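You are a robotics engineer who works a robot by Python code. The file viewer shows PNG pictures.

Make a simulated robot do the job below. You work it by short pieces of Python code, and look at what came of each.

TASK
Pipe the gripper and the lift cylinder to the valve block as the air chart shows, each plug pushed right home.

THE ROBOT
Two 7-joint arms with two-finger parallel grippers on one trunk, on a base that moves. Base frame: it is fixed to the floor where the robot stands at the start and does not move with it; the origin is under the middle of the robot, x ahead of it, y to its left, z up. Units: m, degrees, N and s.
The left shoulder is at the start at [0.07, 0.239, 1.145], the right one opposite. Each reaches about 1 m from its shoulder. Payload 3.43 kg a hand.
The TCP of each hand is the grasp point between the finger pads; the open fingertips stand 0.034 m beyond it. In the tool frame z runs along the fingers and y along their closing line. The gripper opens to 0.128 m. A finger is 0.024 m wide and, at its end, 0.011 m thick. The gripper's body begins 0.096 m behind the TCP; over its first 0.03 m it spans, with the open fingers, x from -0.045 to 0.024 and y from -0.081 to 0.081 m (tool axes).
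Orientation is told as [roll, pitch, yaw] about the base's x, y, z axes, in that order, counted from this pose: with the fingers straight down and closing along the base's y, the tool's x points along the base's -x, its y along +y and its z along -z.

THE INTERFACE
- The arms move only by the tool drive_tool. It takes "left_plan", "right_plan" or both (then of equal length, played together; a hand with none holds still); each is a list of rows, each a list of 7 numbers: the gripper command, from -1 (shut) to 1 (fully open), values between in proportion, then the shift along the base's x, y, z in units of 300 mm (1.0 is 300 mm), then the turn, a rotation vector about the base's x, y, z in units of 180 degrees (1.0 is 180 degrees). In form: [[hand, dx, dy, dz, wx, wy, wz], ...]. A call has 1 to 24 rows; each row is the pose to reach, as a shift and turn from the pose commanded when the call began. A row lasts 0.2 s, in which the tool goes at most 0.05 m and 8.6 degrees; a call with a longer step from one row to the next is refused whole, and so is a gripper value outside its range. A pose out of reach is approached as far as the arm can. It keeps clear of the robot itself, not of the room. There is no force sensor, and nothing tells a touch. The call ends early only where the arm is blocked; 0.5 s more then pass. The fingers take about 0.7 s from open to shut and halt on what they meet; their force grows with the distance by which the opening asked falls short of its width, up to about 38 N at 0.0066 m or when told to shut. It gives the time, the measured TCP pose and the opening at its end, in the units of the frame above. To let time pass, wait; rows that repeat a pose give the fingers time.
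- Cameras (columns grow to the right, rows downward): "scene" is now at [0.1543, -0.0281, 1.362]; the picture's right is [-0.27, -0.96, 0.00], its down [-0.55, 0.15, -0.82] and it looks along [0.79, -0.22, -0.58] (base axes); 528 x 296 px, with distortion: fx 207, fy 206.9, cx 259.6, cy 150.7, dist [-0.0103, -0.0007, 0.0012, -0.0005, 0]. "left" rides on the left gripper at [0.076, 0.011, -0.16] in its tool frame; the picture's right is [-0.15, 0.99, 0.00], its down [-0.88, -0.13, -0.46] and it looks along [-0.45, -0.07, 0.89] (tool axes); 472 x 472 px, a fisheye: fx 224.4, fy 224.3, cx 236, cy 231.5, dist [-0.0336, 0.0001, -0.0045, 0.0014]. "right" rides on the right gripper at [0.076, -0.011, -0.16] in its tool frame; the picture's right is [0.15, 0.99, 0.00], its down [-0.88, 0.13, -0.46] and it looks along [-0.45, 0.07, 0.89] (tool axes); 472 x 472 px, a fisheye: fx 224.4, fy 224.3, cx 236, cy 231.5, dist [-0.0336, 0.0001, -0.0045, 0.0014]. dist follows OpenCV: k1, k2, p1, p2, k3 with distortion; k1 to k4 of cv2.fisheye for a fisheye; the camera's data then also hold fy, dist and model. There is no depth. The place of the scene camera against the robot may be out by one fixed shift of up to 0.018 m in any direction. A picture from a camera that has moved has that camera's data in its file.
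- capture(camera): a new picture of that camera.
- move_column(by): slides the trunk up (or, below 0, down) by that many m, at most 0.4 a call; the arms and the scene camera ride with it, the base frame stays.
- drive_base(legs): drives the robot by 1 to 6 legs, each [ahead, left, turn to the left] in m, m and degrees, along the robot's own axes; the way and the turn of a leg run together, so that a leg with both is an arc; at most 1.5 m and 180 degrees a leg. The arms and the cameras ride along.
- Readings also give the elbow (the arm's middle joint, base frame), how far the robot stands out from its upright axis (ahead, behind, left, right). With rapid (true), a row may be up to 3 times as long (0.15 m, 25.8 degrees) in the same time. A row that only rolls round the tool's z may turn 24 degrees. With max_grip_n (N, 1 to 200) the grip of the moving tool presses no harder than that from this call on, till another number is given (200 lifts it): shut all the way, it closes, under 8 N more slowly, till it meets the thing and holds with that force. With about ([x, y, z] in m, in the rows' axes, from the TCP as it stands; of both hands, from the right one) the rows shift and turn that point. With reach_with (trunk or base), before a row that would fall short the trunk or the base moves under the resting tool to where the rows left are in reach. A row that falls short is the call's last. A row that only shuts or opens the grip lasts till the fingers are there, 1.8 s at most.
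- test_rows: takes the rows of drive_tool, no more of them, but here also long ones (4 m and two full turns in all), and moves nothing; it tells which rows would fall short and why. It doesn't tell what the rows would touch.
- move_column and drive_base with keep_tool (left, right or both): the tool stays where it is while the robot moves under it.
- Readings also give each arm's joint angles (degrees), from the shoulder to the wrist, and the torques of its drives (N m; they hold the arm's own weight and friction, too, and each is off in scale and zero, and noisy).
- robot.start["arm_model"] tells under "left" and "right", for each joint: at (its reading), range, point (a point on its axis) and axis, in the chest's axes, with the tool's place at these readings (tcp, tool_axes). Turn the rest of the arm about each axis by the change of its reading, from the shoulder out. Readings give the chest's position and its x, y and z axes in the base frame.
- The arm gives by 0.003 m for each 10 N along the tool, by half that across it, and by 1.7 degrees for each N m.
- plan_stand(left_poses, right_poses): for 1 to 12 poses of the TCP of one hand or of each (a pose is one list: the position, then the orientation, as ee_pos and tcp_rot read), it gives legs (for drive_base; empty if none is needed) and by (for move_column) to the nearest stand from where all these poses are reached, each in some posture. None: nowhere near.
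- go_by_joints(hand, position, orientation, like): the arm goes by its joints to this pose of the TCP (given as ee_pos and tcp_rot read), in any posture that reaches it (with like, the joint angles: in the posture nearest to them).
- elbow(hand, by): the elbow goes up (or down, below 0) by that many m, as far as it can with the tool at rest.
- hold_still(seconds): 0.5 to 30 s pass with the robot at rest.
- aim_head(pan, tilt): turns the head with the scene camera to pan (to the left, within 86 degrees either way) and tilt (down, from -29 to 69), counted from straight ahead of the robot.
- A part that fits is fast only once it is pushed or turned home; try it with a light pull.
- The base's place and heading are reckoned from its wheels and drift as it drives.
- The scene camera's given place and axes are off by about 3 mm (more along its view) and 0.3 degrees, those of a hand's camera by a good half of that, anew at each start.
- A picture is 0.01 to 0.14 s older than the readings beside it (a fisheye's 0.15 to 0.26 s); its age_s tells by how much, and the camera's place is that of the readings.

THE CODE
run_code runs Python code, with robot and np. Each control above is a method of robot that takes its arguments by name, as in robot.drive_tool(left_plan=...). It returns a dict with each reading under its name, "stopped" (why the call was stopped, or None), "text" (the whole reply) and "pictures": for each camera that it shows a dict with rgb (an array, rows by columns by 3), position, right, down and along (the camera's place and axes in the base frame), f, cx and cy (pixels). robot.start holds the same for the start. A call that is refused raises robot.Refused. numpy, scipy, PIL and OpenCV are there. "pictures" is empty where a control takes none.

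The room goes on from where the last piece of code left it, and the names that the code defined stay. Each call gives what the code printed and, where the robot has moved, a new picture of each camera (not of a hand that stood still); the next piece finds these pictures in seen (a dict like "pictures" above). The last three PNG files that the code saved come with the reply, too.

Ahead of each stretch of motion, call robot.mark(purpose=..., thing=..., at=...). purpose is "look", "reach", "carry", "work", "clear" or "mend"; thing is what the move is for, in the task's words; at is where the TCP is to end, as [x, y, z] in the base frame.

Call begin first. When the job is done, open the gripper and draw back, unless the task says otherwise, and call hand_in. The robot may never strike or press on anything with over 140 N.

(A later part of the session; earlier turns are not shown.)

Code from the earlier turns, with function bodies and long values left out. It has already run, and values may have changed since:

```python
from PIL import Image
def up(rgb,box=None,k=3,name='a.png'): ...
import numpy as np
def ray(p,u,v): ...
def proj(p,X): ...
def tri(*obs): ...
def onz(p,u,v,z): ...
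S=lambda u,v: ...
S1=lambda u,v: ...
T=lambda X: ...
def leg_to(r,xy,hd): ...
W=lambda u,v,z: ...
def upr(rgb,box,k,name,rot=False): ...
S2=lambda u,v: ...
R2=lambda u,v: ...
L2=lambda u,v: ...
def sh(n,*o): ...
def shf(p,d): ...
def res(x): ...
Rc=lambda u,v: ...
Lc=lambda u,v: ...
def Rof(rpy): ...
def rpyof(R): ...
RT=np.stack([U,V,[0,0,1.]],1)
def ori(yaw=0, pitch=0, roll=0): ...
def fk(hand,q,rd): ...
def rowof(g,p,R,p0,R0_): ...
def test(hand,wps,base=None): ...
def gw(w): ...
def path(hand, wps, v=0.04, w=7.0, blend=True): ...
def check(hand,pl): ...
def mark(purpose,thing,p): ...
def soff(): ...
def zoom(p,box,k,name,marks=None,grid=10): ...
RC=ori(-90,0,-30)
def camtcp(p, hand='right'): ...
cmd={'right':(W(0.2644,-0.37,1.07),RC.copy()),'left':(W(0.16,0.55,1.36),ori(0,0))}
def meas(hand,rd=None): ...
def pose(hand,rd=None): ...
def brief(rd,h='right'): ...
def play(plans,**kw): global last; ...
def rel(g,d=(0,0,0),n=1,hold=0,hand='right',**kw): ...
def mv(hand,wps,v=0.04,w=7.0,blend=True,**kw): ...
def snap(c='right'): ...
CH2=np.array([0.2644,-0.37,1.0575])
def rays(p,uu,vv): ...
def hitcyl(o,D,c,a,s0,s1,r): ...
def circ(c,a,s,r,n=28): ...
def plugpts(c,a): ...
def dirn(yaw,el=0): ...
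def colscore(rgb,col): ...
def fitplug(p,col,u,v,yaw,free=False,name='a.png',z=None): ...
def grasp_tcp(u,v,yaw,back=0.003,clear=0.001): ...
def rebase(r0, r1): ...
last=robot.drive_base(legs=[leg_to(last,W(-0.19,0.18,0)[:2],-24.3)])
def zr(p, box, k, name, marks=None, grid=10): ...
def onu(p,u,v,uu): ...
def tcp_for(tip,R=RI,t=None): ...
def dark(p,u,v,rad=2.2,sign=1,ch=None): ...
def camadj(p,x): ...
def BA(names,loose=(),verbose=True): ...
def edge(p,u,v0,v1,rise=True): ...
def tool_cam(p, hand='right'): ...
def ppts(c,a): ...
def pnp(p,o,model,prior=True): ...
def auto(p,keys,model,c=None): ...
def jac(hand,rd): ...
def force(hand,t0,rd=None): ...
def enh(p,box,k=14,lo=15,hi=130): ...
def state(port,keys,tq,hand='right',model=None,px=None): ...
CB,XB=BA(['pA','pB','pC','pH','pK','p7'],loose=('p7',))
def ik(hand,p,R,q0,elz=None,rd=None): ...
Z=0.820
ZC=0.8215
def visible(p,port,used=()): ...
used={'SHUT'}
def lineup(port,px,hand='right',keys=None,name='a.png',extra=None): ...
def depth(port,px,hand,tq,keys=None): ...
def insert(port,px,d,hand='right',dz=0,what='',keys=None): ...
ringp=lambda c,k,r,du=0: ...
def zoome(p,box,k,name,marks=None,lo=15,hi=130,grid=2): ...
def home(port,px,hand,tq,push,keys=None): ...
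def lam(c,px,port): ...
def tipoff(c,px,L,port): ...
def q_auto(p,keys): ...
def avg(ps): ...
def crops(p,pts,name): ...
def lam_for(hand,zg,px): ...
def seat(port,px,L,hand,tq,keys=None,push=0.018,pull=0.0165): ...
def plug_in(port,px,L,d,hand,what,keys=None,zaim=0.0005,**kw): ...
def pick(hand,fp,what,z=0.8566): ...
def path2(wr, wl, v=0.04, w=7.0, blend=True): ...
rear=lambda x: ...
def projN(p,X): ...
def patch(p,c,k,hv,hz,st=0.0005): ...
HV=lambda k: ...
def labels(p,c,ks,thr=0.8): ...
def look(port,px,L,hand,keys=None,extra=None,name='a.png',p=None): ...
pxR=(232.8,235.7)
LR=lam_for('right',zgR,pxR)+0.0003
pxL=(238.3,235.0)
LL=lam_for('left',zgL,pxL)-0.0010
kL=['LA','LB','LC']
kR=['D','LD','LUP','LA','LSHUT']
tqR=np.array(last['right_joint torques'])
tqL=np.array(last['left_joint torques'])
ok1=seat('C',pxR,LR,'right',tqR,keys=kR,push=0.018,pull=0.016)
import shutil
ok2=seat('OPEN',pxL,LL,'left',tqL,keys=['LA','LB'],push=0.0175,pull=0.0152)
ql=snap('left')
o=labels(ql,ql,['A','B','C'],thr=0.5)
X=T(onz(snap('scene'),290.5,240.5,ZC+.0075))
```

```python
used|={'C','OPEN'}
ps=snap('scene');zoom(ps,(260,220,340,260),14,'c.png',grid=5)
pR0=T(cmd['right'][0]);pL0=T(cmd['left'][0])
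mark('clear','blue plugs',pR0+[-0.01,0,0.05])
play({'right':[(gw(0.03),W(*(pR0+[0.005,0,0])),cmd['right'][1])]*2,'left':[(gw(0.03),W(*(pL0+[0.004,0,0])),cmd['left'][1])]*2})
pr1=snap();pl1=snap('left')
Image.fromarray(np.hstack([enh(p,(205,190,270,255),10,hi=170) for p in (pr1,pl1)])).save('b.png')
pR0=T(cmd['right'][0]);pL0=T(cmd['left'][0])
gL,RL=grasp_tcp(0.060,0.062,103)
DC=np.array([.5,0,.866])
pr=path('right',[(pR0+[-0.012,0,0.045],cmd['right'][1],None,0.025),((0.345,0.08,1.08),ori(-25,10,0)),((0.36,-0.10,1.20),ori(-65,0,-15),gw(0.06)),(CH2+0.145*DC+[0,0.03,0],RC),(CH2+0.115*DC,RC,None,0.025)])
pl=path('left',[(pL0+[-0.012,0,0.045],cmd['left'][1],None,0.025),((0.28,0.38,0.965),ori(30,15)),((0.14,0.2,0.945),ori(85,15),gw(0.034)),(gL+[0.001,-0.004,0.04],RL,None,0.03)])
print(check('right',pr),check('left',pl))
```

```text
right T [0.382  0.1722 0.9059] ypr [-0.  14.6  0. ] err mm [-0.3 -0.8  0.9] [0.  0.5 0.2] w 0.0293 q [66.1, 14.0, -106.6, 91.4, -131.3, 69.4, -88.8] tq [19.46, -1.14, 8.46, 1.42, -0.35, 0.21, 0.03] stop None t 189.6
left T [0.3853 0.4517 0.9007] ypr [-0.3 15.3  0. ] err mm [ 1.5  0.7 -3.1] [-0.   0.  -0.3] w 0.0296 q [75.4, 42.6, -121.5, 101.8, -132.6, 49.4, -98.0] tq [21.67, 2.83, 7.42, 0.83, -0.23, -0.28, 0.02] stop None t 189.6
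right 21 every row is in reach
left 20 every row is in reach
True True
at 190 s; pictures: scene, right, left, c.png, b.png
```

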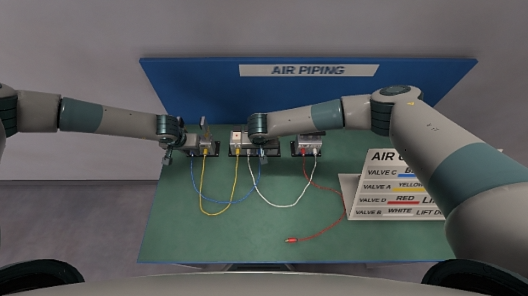

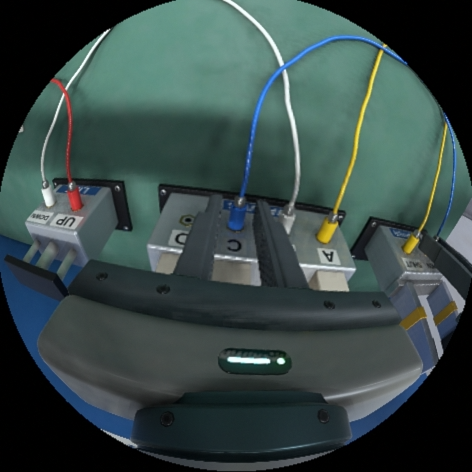

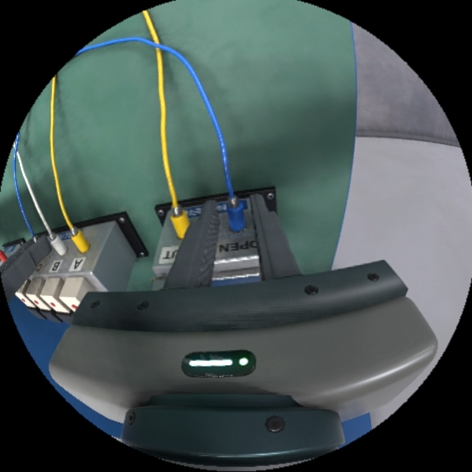

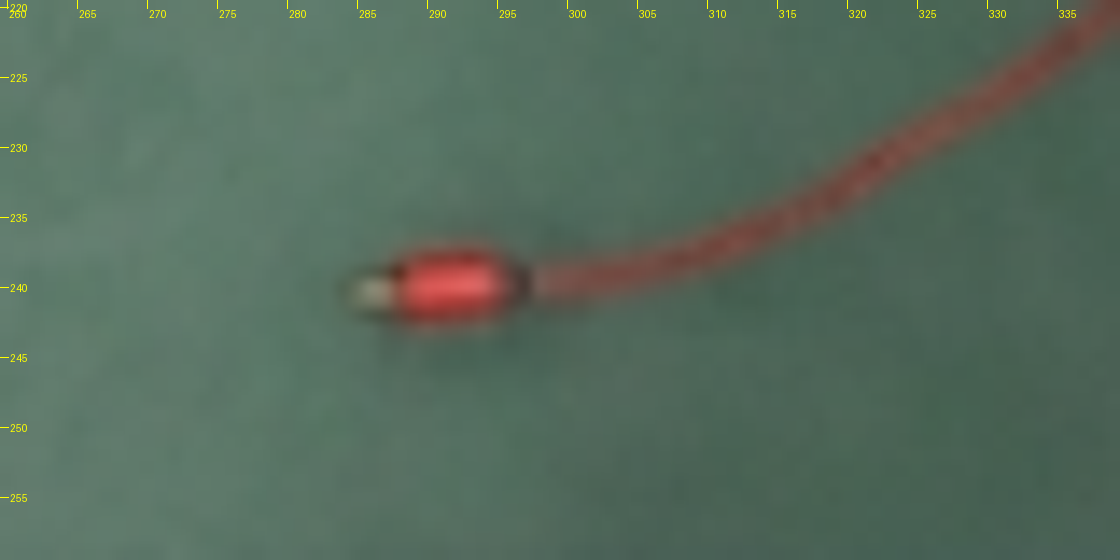

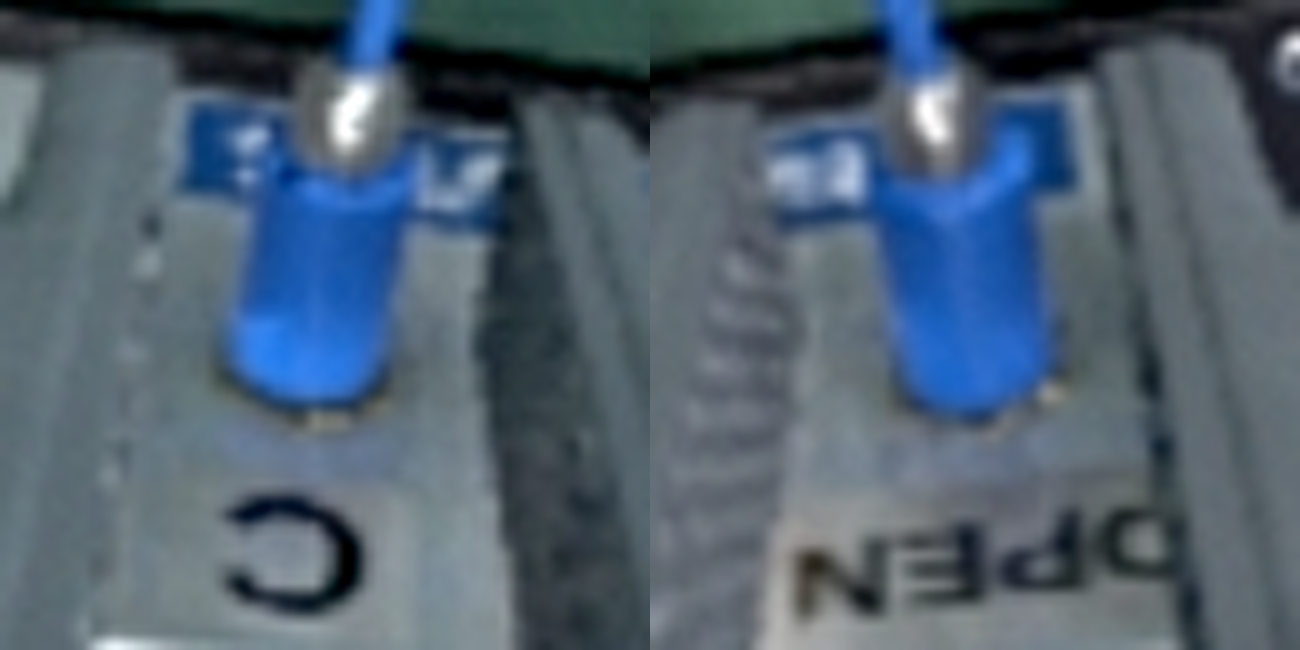

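```python
gL,RL=grasp_tcp(0.061,0.060,96)
pl=path('left',[(pL0+[-0.012,0,0.045],cmd['left'][1],None,0.025),((0.28,0.38,0.965),ori(30,15)),((0.14,0.2,0.945),ori(82,15),gw(0.034)),(gL+[0.001,-0.004,0.04],RL,None,0.03)])
mark('reach','red tube, left plug',gL)
play({'left':pl,'right':pr})
pa=snap('left');fpL=fitplug(pa,'red',0.061,0.060,96,z=ZC+.0075)
```

```text
left T [0.0647 0.0448 0.894 ] ypr [95.7 14.9  0.2] err mm [ 1.6 -0.4 -2.9] [-0.1  0.2 -0.3] w 0.0335 q [49.9, -11.7, -109.7, 95.6, -122.3, 98.4, 31.6] tq [15.32, -8.7, 7.29, 4.36, 0.03, 0.0, -0.07] stop None t 195.1
right T [ 0.3234 -0.3686  1.1582] ypr [-89.9  -0.7 -30.1] err mm [1.5 1.4 1.1] [ 0.6  0.1 -0.2] w 0.0604 q [87.7, 62.1, -99.2, 77.8, -80.1, 107.5, -73.9] tq [16.63, 1.7, 8.88, -2.07, 0.27, 0.57, 0.08] stop None t 195.1
plug [61.52 57.16 93.73]
at 195 s; pictures: scene, right, left, a.png
```

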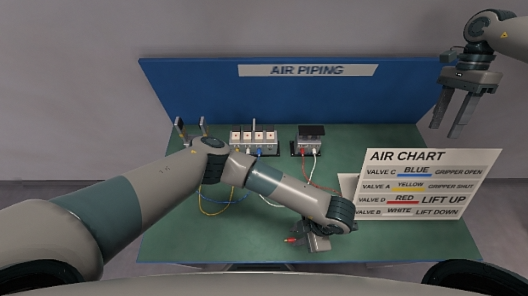

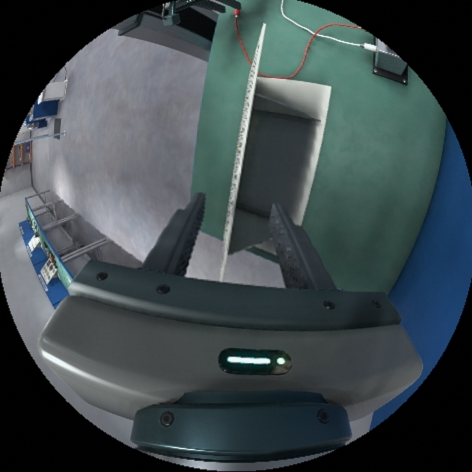

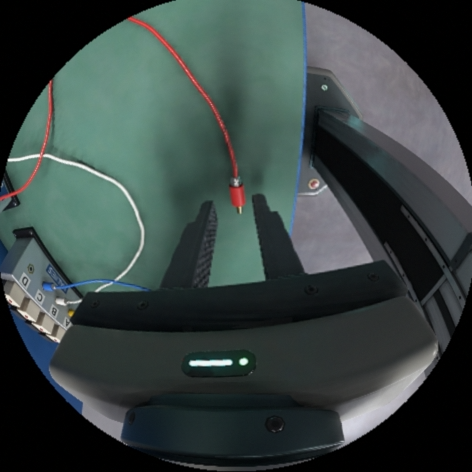

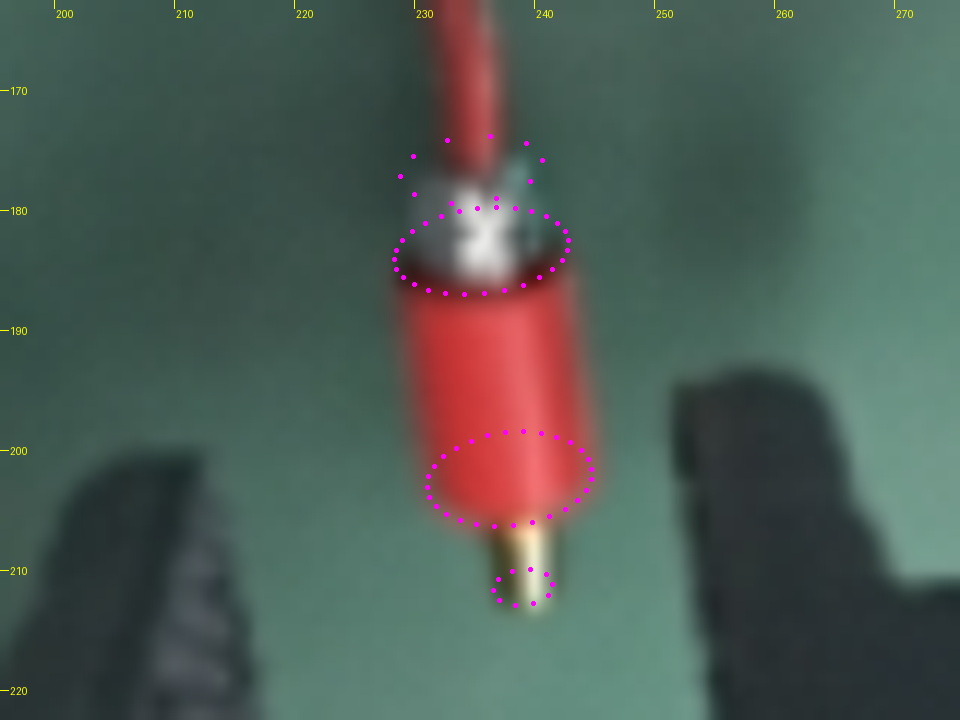

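```python
cmd['left']=(cmd['left'][0]+np.array([0,0,-0.0019]),cmd['left'][1])
gL,RL,zgL=pick('left',fpL,'red tube, left plug',z=0.8568)
if zgL:
    tL=np.array([0.361,XB['D'][1]-0.0005,zgL+0.0464+0.0008]);RIL=ori(0.0,15.2)
    mark('carry','red plug to valve port D',tL)
    mv('left',[(gL+[0.004,0,0.04],RL,None,0.02),((0.18,0.10,0.96),ori(55,15),None,0.035),((0.28,0.125,0.95),ori(10,15),None,0.03),((0.325,0.127,0.915),RIL,None,0.02),(tL-[0.018,0,0],RIL,None,0.015),(tL,RIL,None,0.01)])
    ql=snap('left');zoome(ql,(218,218,252,256),20,'b.png',grid=5)
```

```text
left 4 every row is in reach
left T [0.0616 0.0453 0.8572] ypr [93.5 15.   0. ] err mm [ 0.7 -1.3  0.4] [ 0.   0.  -0.2] w 0.0295 q [47.8, -12.2, -113.0, 91.0, -124.8, 94.8, 28.3] tq [14.5, -8.99, 6.5, 4.75, 0.02, -0.01, 0.02] stop None t 196.4
left T [0.0609 0.0457 0.8579] ypr [93.5 15.1  0.1] err mm [-0.1 -0.9  1.1] [ 0.1  0.1 -0.2] w 0.0132 q [47.9, -12.2, -112.9, 90.9, -124.7, 94.8, 28.2] tq [14.59, -9.07, 7.58, 4.65, 0.07, 0.16, 0.05] stop None t 196.9
[0.8572, 0.8579]
left 21 every row is in reach
left T [0.3605 0.1264 0.9049] ypr [-0.2 15.1  0.1] err mm [-0.5 -0.6  0.1] [ 0.1  0.1 -0.2] w 0.0131 q [76.4, 2.5, -123.5, 89.9, -123.9, 59.8, -74.5] tq [24.3, -1.3, 8.08, 0.87, -0.19, -0.08, 0.02] stop None t 201.7
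at 202 s; pictures: scene, left, a.png, b.png
```

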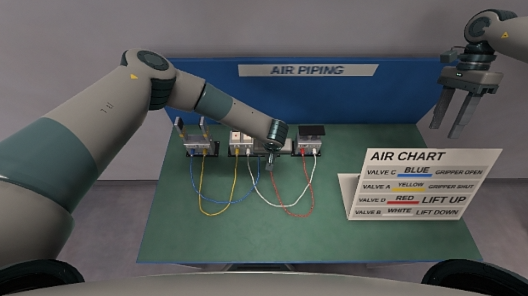

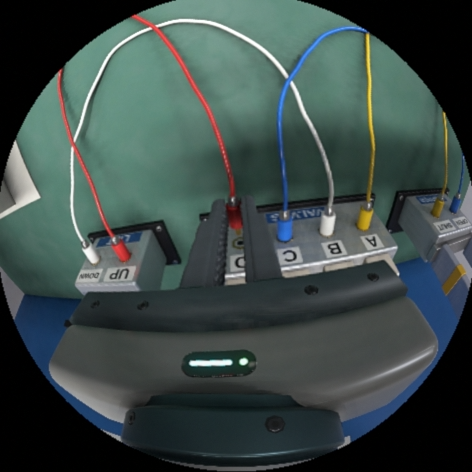

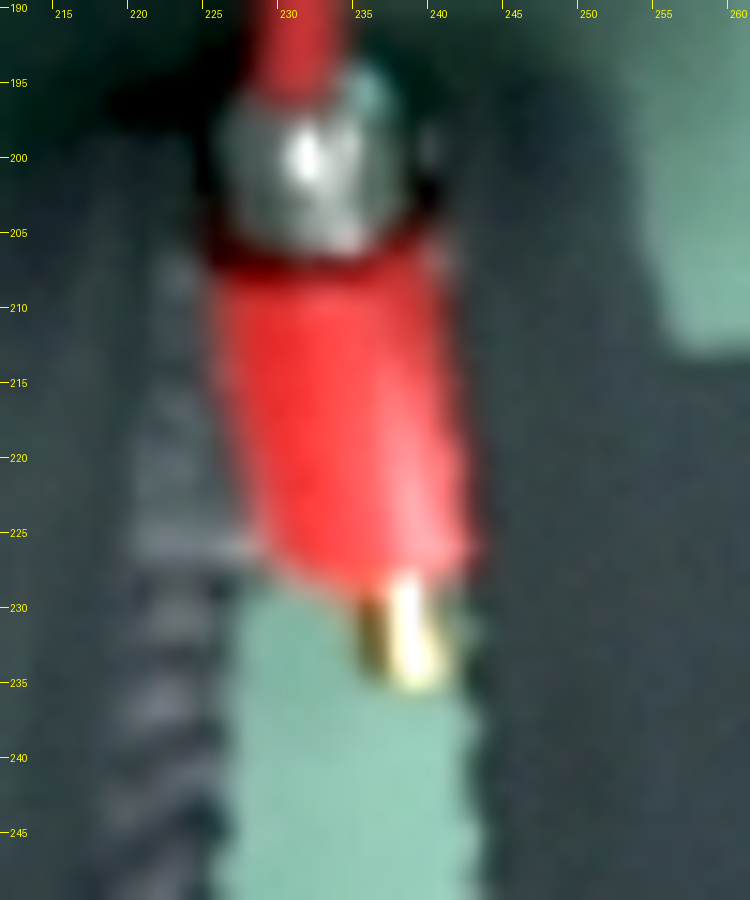

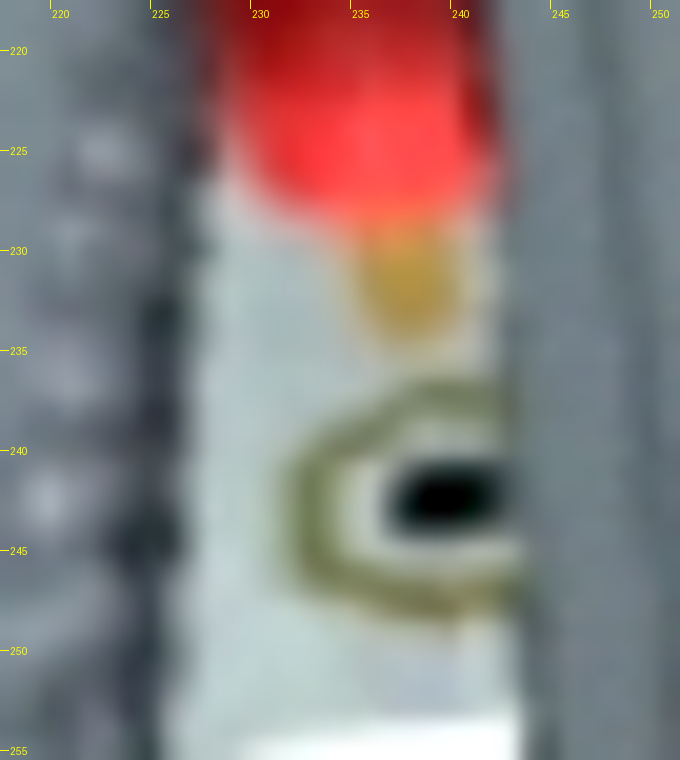

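```python
pxL=(238.1,233.3);LL=lam_for('left',zgL,pxL)-0.0006;kL=['LA','LB','LC','LUP','LDOWN']
_,_,dL=look('D',pxL,LL,'left',keys=kL,extra={'D':(239.7,242.4)},p=ql,name=None)
zt=last['left_ee_pos'][2]-(zgL+0.0462);zerr=(dL[2]+zt)/2;print(zt,zerr)
dd=np.array([-dL[0]-0.0035,-dL[1]*0.8,0.0005-zerr])
play({'left':[(-1,cmd['left'][0]+RT@(dd*[k,1,1]),cmd['left'][1]) for k in (.5,.85,1)]})
ql,_,dL=look('D',pxL,LL,'left',keys=kL)
```

```text
['LA', 'LB', 'LC', 'LUP', 'LDOWN', 'D'] res 0.36 tip-port mm [-12.77   0.11   0.21] bore px [239.7 242.3] adj [ 1.3  1.3 -2.5]
0.0011499999999999844 0.0006808351829273862
left T [0.3701 0.1271 0.9049] ypr [-0.2 15.2  0.1] err mm [-0.2  0.2  0.3] [ 0.1 -0.  -0.2] w 0.0131 q [76.5, 2.3, -123.3, 88.3, -123.0, 59.2, -76.1] tq [24.56, -0.82, 7.68, -0.11, -0.36, -0.06, -0.04] stop None t 202.7
['LA', 'LB', 'LC', 'LUP', 'LDOWN'] res 0.44 tip-port mm [-2.33 -0.61  1.02] bore px [239.  234.2] adj [ 3.   2.  -2.5]
at 203 s; pictures: scene, left, a.png
```

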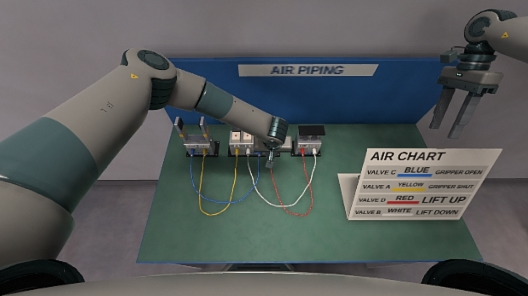

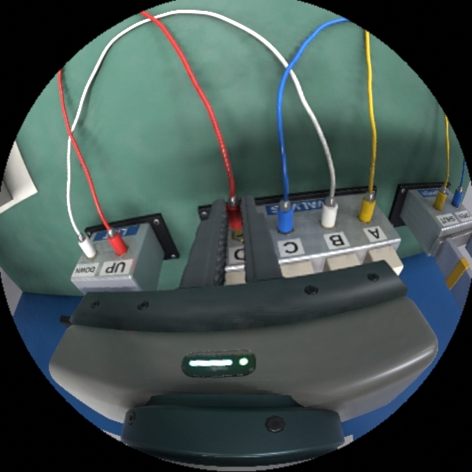

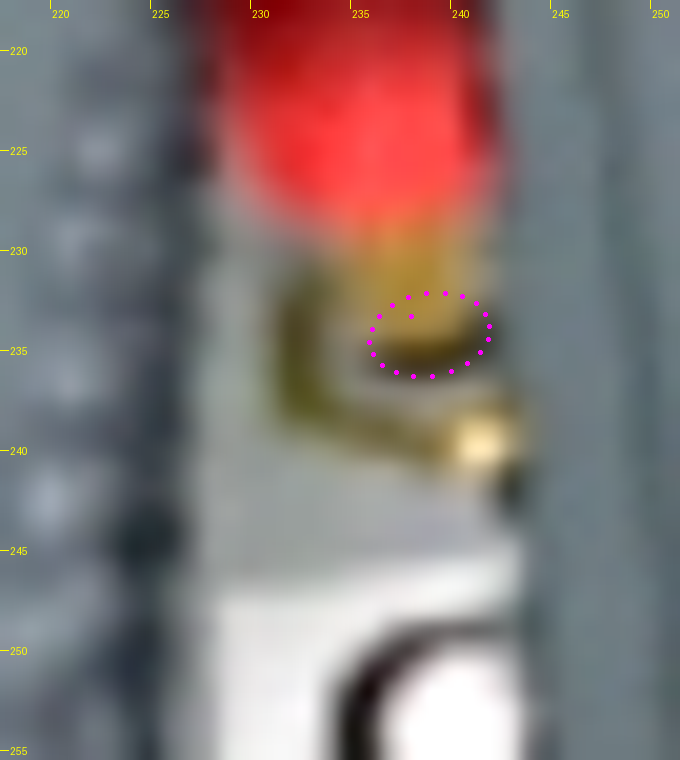

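```python
ok,tqL=plug_in('D',pxL,LL,np.array([-0.0023,-0.0004,0.0009]),'left','red plug into valve port D',keys=kL,push=0.018,pull=0.0155);print(ok)
```

```text
left T [0.3752 0.1258 0.9048] ypr [-0.2 15.1  0.1] err mm [-3.4 -1.4  0.6] [ 0.1  0.1 -0.2] w 0.0134 q [76.5, 2.3, -123.2, 87.2, -122.2, 58.6, -77.3] tq [26.91, -0.69, 8.73, -1.56, -0.96, 0.03, -0.03] stop None t 204.2
['LA', 'LB', 'LC', 'LUP', 'LDOWN'] res 0.38 tip-port mm [ 2.89 -0.03  0.39] bore px [237.7 230.9] adj [ 1.5  2.9 -1.6]
F [ 2.5 -0.3  1.8]
left T [0.3852 0.1267 0.9053] ypr [-0.1 13.8  0.2] err mm [-11.4  -0.5   1.1] [ 0.2  1.4 -0. ] w 0.0134 q [76.5, 2.0, -122.6, 83.9, -118.5, 57.5, -81.6] tq [35.31, 1.94, 10.64, -9.9, -4.28, -0.1, -0.21] stop None t 205.4
['LA', 'LB', 'LC', 'LUP', 'LDOWN'] res 0.42 tip-port mm [12.3  -0.04  0.28] bore px [236.4 223.5] adj [ 1.9  1.1 -2.5]
>>> pushed F [19.5 -3.  -1.1] lam 0.2199
left T [0.3847 0.1262 0.9036] ypr [-0.2 15.4  0.1] err mm [ 3.6 -1.1 -0.6] [ 0.1 -0.2 -0.2] w 0.0134 q [76.5, 2.2, -123.1, 86.2, -122.1, 58.4, -78.1] tq [22.62, -1.87, 7.48, 2.45, 0.32, -0.29, 0.02] stop None t 206.6
['LA', 'LB', 'LC', 'LUP', 'LDOWN'] res 0.44 tip-port mm [12.44  0.04  0.27] bore px [236.3 223.6] adj [ 1.1  1.3 -1.6]
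>>> pulled F [-4.4  0.   1.3] lam 0.2199
depth pushed, pulled 12.5 12.7
True
at 207 s; pictures: scene, left, a.png
```

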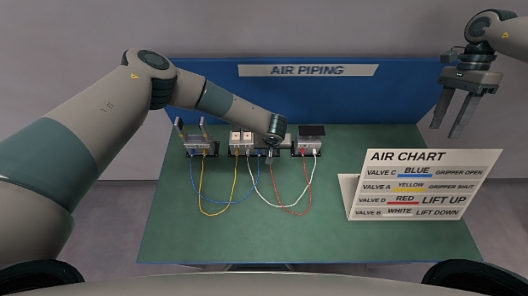

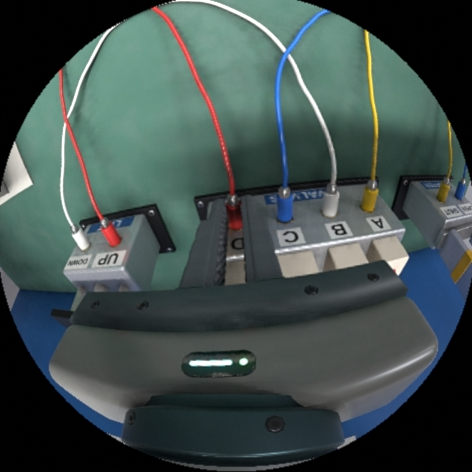

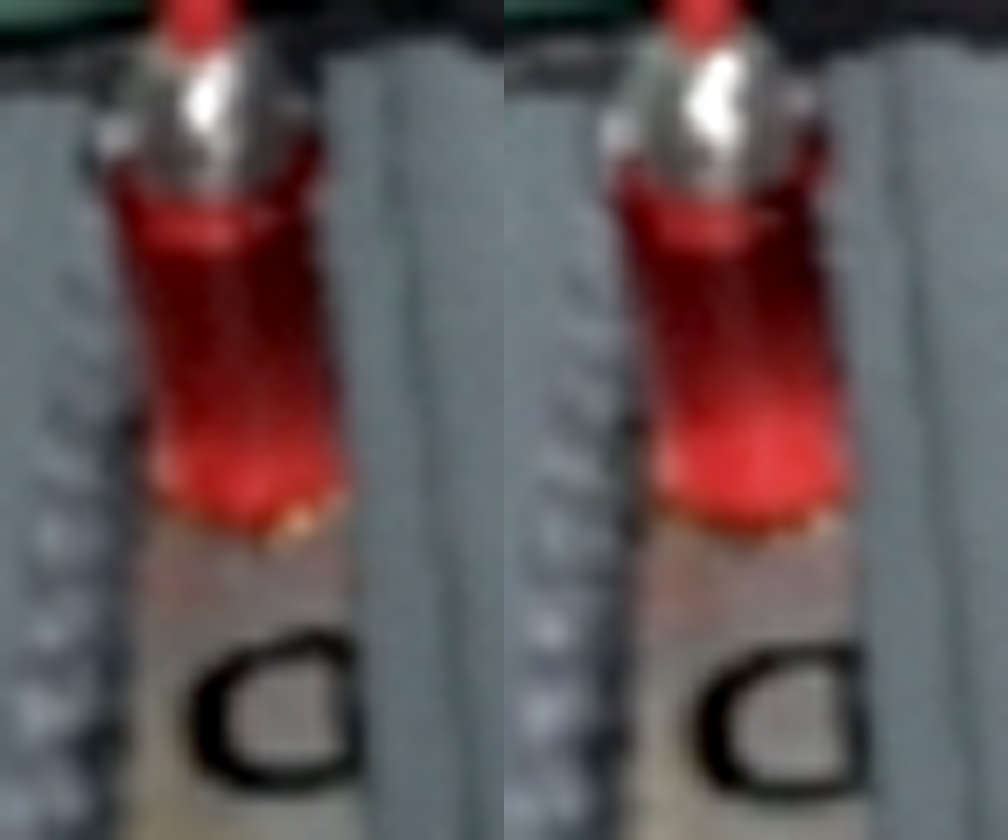

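```python
used.add('D')
pL0=T(cmd['left'][0])
mark('clear','red plug in valve port D',pL0+[-0.01,0,0.05])
rel(gw(0.028),(0.004,0,0),1,1,hand='left');pl1=snap('left')
zr(pl1,(55,165,472,285),4,'a.png',grid=20)
pr1=snap('right')
for u,v in [(244,130),(238.5,170),(233.5,200),(228,240),(223.5,275)]: print(T(onz(pr1,u,v,1.085)))
print('foot',T(onz(pr1,331.5,86.5,Z+.004)));zoom(pr1,(200,10,360,300),4,'b.png')
```

```text
left T [0.3851 0.1264 0.9048] ypr [-0.1 14.8  0.2] err mm [ 0.  -0.9  0.6] [ 0.2  0.4 -0.1] w 0.0283 q [76.5, 2.2, -122.9, 85.5, -121.0, 58.0, -79.3] tq [25.65, -0.98, 7.62, 1.58, -0.22, -0.05, -0.14] stop None t 207.5
[ 0.2799 -0.2964  1.085 ]
[ 0.2812 -0.3416  1.085 ]
[ 0.2809 -0.3772  1.085 ]
[ 0.2819 -0.4295  1.085 ]
[ 0.2832 -0.4842  1.085 ]
foot [ 0.324  -0.1585  0.824 ]
at 207 s; pictures: scene, left, a.png, b.png
```

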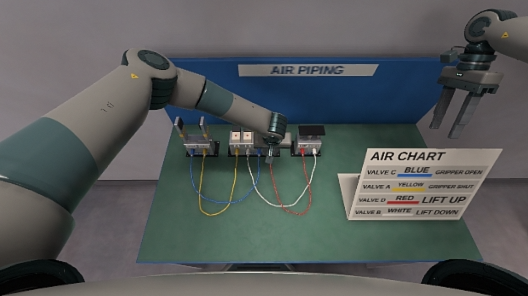

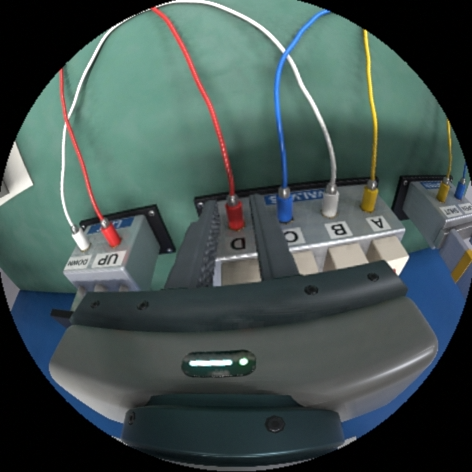

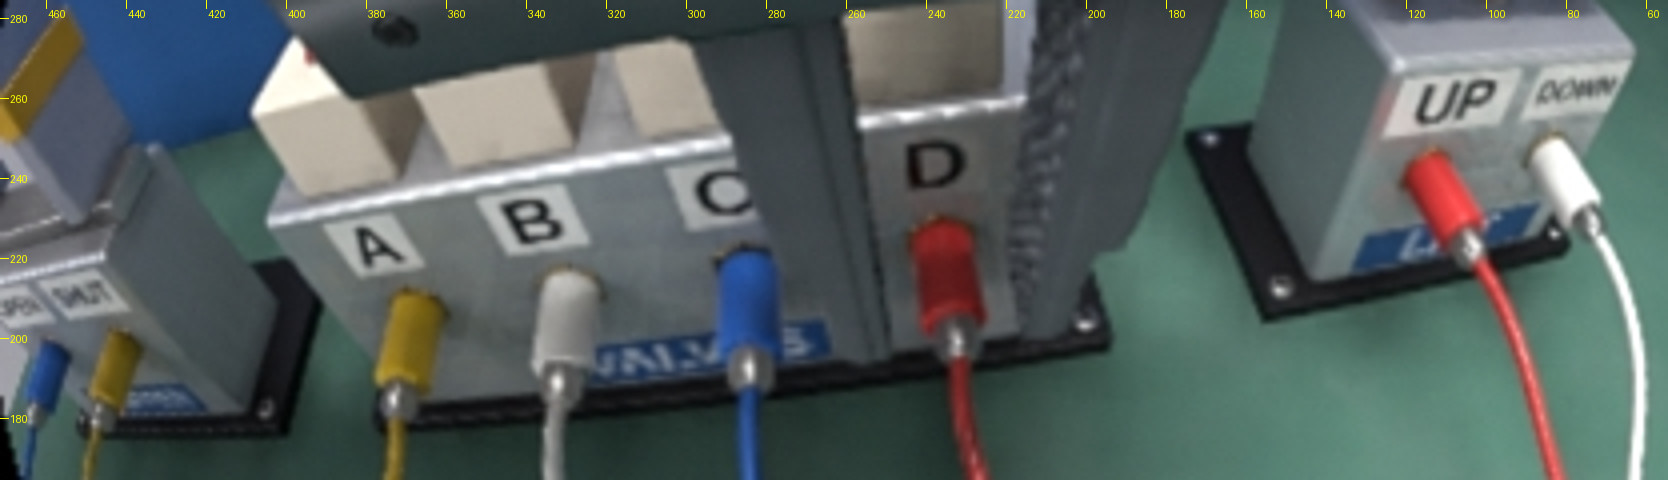

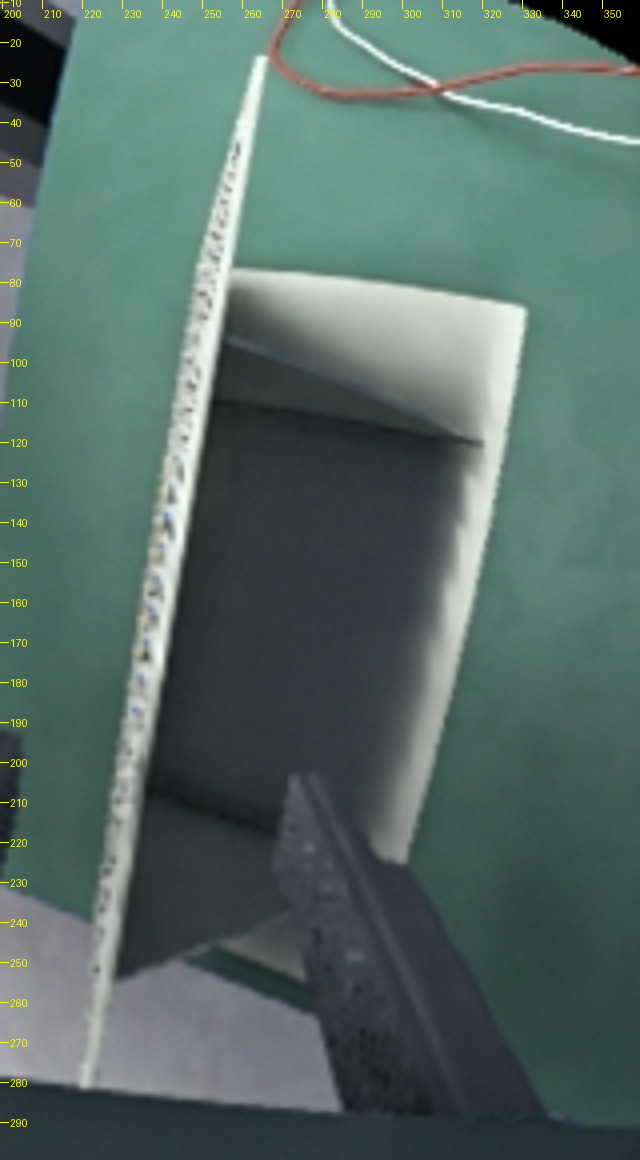

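```python
pL0=T(cmd['left'][0]);CH3=np.array([0.2645,-0.370,1.058])
pl=path('left',[(pL0+[-0.012,0,0.045],cmd['left'][1],None,0.025),((0.29,0.25,1.03),ori(0,12),0),((0.23,0.55,1.15),ori(0,0),1),((0.20,0.68,1.22),ori(0,0),1)])
pr=path('right',[(CH3+0.04*DC,RC,gw(0.04),0.018),(CH3,RC,gw(0.02),0.012)],blend=False)
mark('reach','air chart',CH3)
if check('left',pl) and check('right',pr):
    play({'left':pl,'right':pr});rel(-1);tq_free=np.array(last['right_joint torques']);pc0=snap()
    CH4=np.array([0.236,0.184,1.067])
    mark('carry','air chart back to its place',CH4)
    mv('right',[(CH3+[-0.005,0.01,0.05],RC,None,0.02),((0.238,-0.2,1.115),RC,None,0.035),((0.236,0.16,1.115),RC,None,0.035),(CH4+[0,0,0.02],RC,None,0.015)])
    pc1=snap();Image.fromarray(np.hstack([pc0['rgb'],pc1['rgb']])).save('a.png');zoom(pc1,(290,30,470,310),4,'b.png',grid=20)
```

```text
left 19 every row is in reach
right 8 every row is in reach
left T [0.1995 0.6795 1.2213] ypr [-0.1 -0.1  0. ] err mm [-0.5 -0.5  1.3] [ 0.   0.1 -0.1] w 0.1274 q [116.8, 91.6, -113.2, 126.4, -88.4, 93.3, -145.2] tq [8.26, -10.03, 8.46, -0.43, -0.16, -0.2, -0.12] stop None t 212.6
right T [ 0.2656 -0.3693  1.0592] ypr [-89.8  -0.2 -30. ] err mm [1.1 0.7 1.2] [0.2 0.  0.1] w 0.0199 q [79.4, 66.5, -103.0, 84.9, -82.7, 95.3, -72.2] tq [13.65, 3.73, 8.56, -2.37, 0.28, 0.63, -0.04] stop None t 212.6
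right T [ 0.2657 -0.3693  1.0591] ypr [-89.9  -0.2 -30. ] err mm [1.2 0.7 1.1] [ 0.2 -0.  -0. ] w 0.0028 q [79.4, 66.5, -103.0, 84.9, -82.7, 95.3, -72.2] tq [14.22, 3.83, 8.57, -2.57, 0.2, 0.76, -0.03] stop None t 213.1
right 20 every row is in reach
right T [0.2381 0.1838 1.0878] ypr [-89.9  -0.3 -29.8] err mm [ 2.1 -0.2  0.8] [ 0.3 -0.2 -0.1] w 0.0028 q [78.8, 15.9, -98.5, 99.6, -73.0, 83.6, -8.7] tq [21.63, 0.14, 10.34, 0.67, 1.44, 0.31, -0.06] stop None t 218.4
at 218 s; pictures: scene, right, left, a.png, b.png
```

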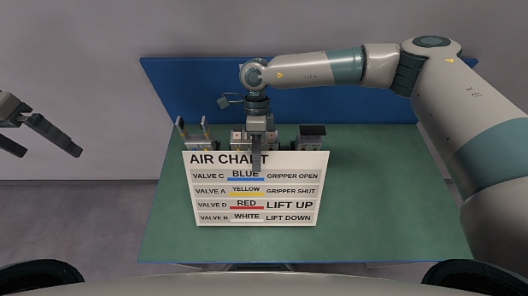

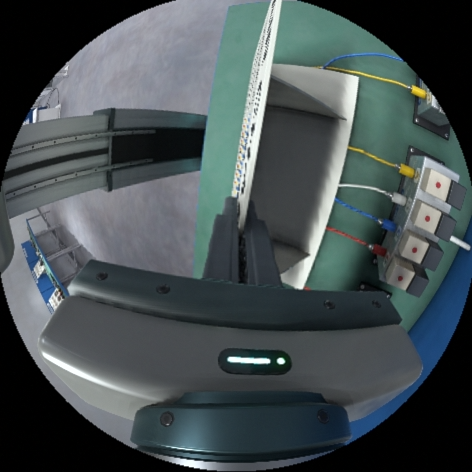

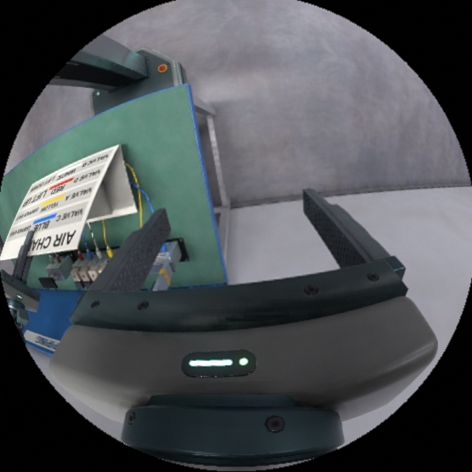

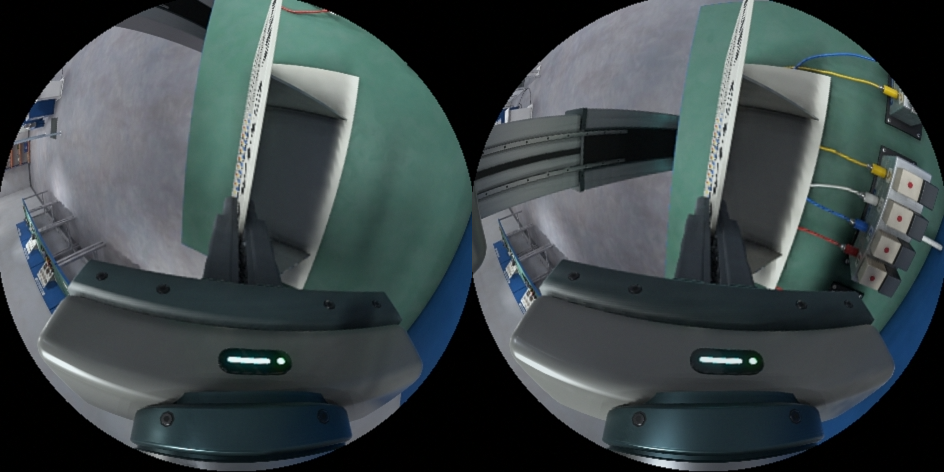

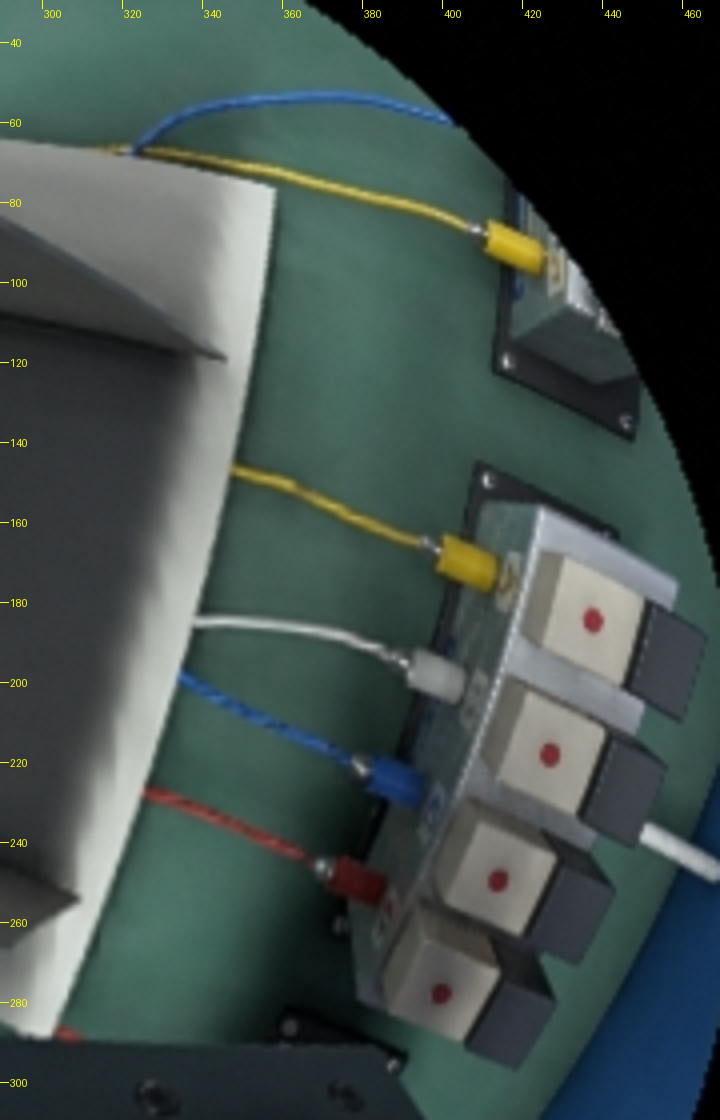

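```python
print(CH4, RC if np.size(RC)<10 else '')
r0=last
tq0=np.array(last['right']['torques']) if isinstance(last,dict) and 'right' in last and isinstance(last['right'],dict) and 'torques' in last['right'] else None
print([k for k in last.keys()])
import inspect
```

```text
[0.236 0.184 1.067] [[ 0.4115  0.7893 -0.4557]
 [ 0.9114 -0.3564  0.2058]
 [ 0.     -0.5    -0.866 ]]
['stopped', 'text', 'clock', 'left_ee_pos', 'left_tcp_rot', 'left_grip_width', 'left_joint angles', 'left_joint torques', 'left_elbow', 'right_ee_pos', 'right_tcp_rot', 'right_grip_width', 'right_joint angles', 'right_joint torques', 'right_elbow', "right joints allow a turn about the tool's z of", 'trunk travel left (down, up)', 'robot x, y, heading', 'stands out', 'chest position', 'chest axes', 'head pan, tilt', 'pictures']
at 218 s; pictures: none, as the robot has not moved
```

```python
tq=np.array(last['right_joint torques'])
mark('carry','air chart back to its place',CH4)
mv('right',[(CH4,RC)],v=0.006,blend=False)
print(T(np.array(last['right_ee_pos'])), last['right_grip_width'], force('right',tq), last['stopped'])
```

```text
right 4 every row is in reach
right T [0.2361 0.184  1.0696] ypr [-89.7  -0.3 -29.4] err mm [ 0.1 -0.   2.6] [ 0.3 -0.6  0.1] w 0.0028 q [77.4, 15.5, -99.5, 98.6, -74.6, 82.7, -9.3] tq [20.4, -0.31, 9.56, 1.11, 1.3, 0.16, 0.01] stop None t 219.6
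[0.2361 0.184  1.0696] 0.0028 [-1.1  0.3 -2.5] None
at 220 s; pictures: scene, right
```

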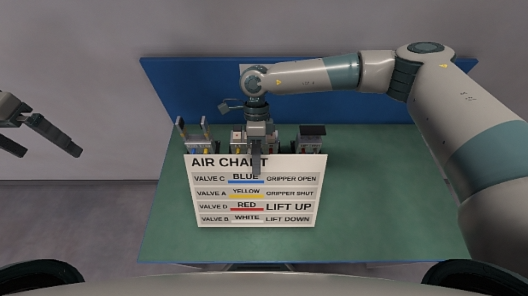

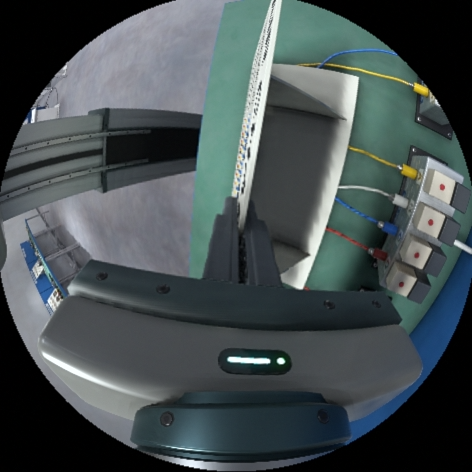

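```python
p=snap('right')
zoom(p,(220,30,472,330),4,'z1.png')
```

```text
at 220 s; pictures: z1.png
```

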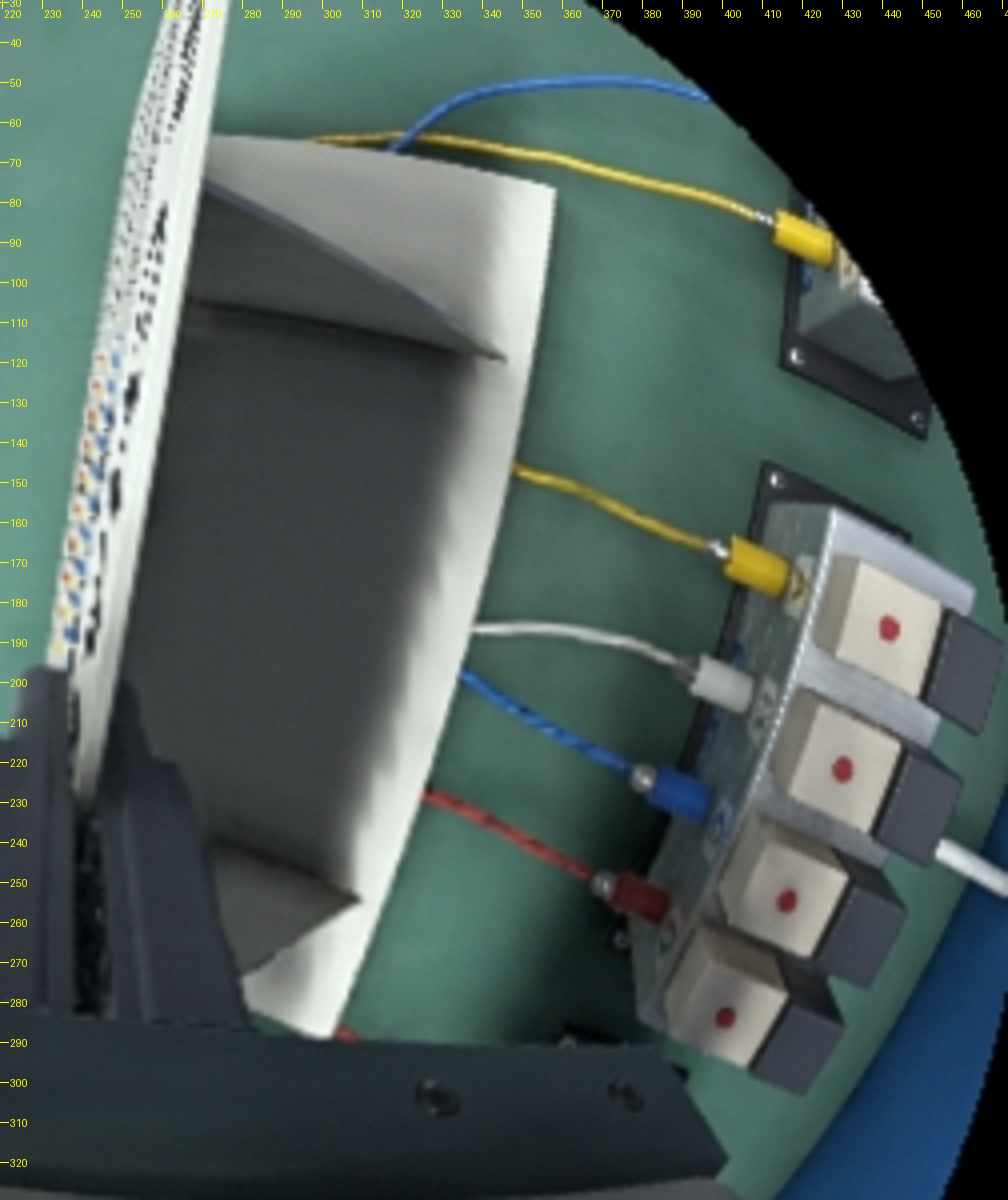

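```python
rel(None,(0,0,-0.003),1,0)
print(T(np.array(last['right_ee_pos'])), last['right_grip_width'], force('right',tq), last['stopped'])
zoom(snap('right'),(220,30,472,330),4,'z1.png')
```

```text
right T [0.2367 0.1827 1.0663] ypr [-89.8  -0.2 -29.7] err mm [ 0.7 -1.3  2.3] [ 0.2 -0.3  0.1] w 0.0028 q [77.2, 15.5, -99.5, 98.3, -74.8, 82.7, -9.6] tq [19.06, 0.05, 8.57, 0.28, 0.84, 0.34, -0.09] stop None t 220.1
[0.2367 0.1827 1.0663] 0.0028 [-0.8 -0.7 -5.6] None
at 220 s; pictures: scene, z1.png
```

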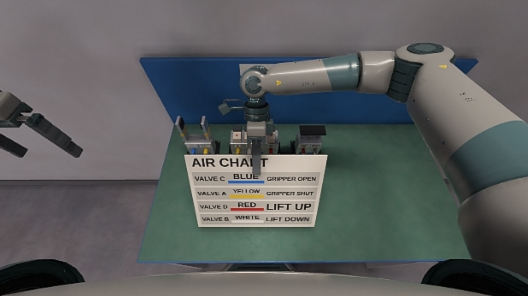

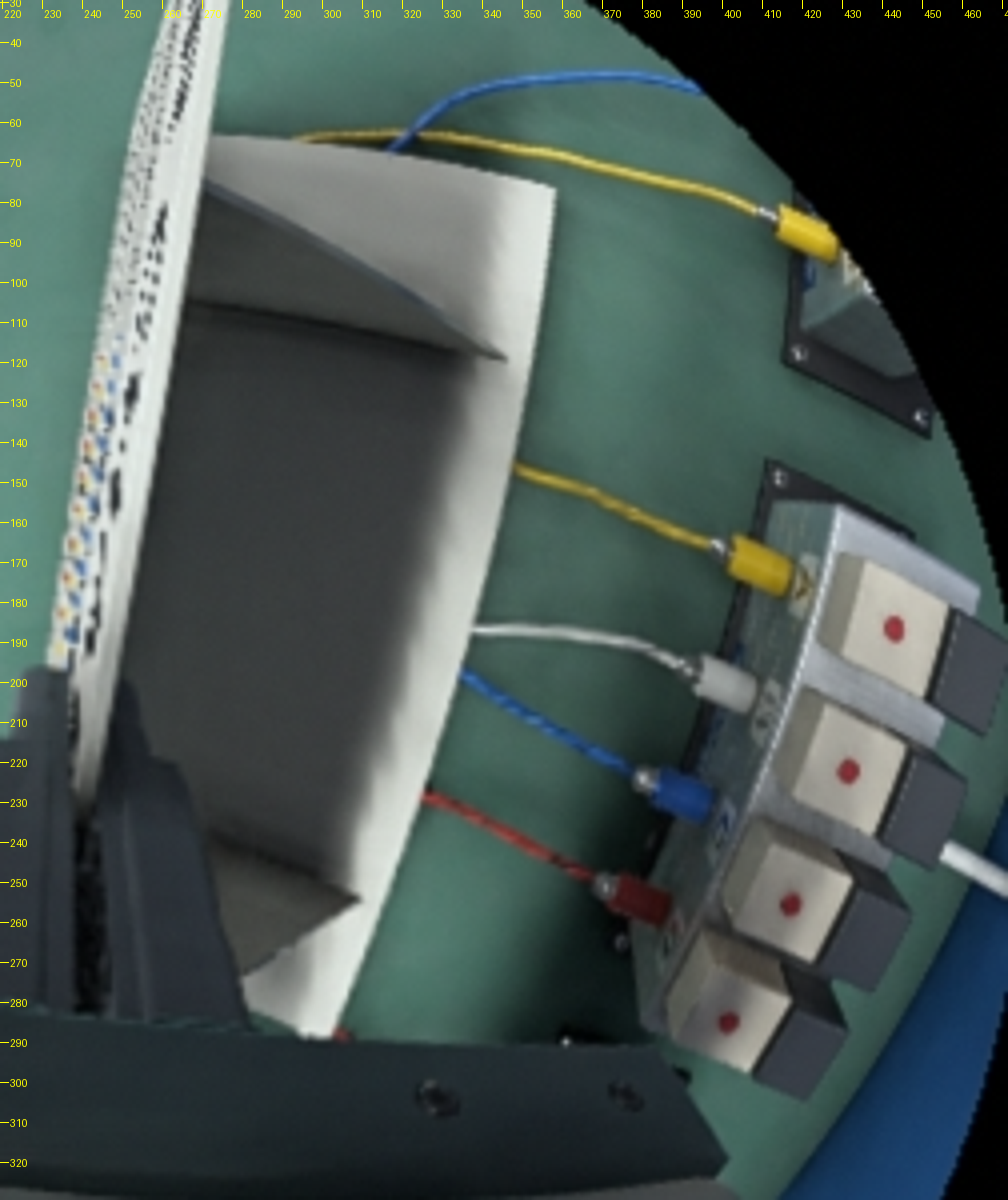

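```python
CH5=T(cmd['right'][0]);print(CH5)
mark('clear','air chart',CH5+0.11*np.array(DC))
rel(gw(0.045))
p=snap('right')
zoom(p,(180,0,472,330),3,'z1.png')
```

```text
[0.236 0.184 1.064]
right T [0.2367 0.1837 1.0654] ypr [-89.8  -0.1 -29.8] err mm [ 0.7 -0.3  1.4] [ 0.1 -0.2  0.1] w 0.0447 q [77.0, 15.3, -99.6, 97.9, -74.7, 82.8, -9.8] tq [20.8, -0.5, 9.59, -0.19, 0.85, 0.25, -0.07] stop None t 220.9
at 221 s; pictures: scene, right, z1.png
```

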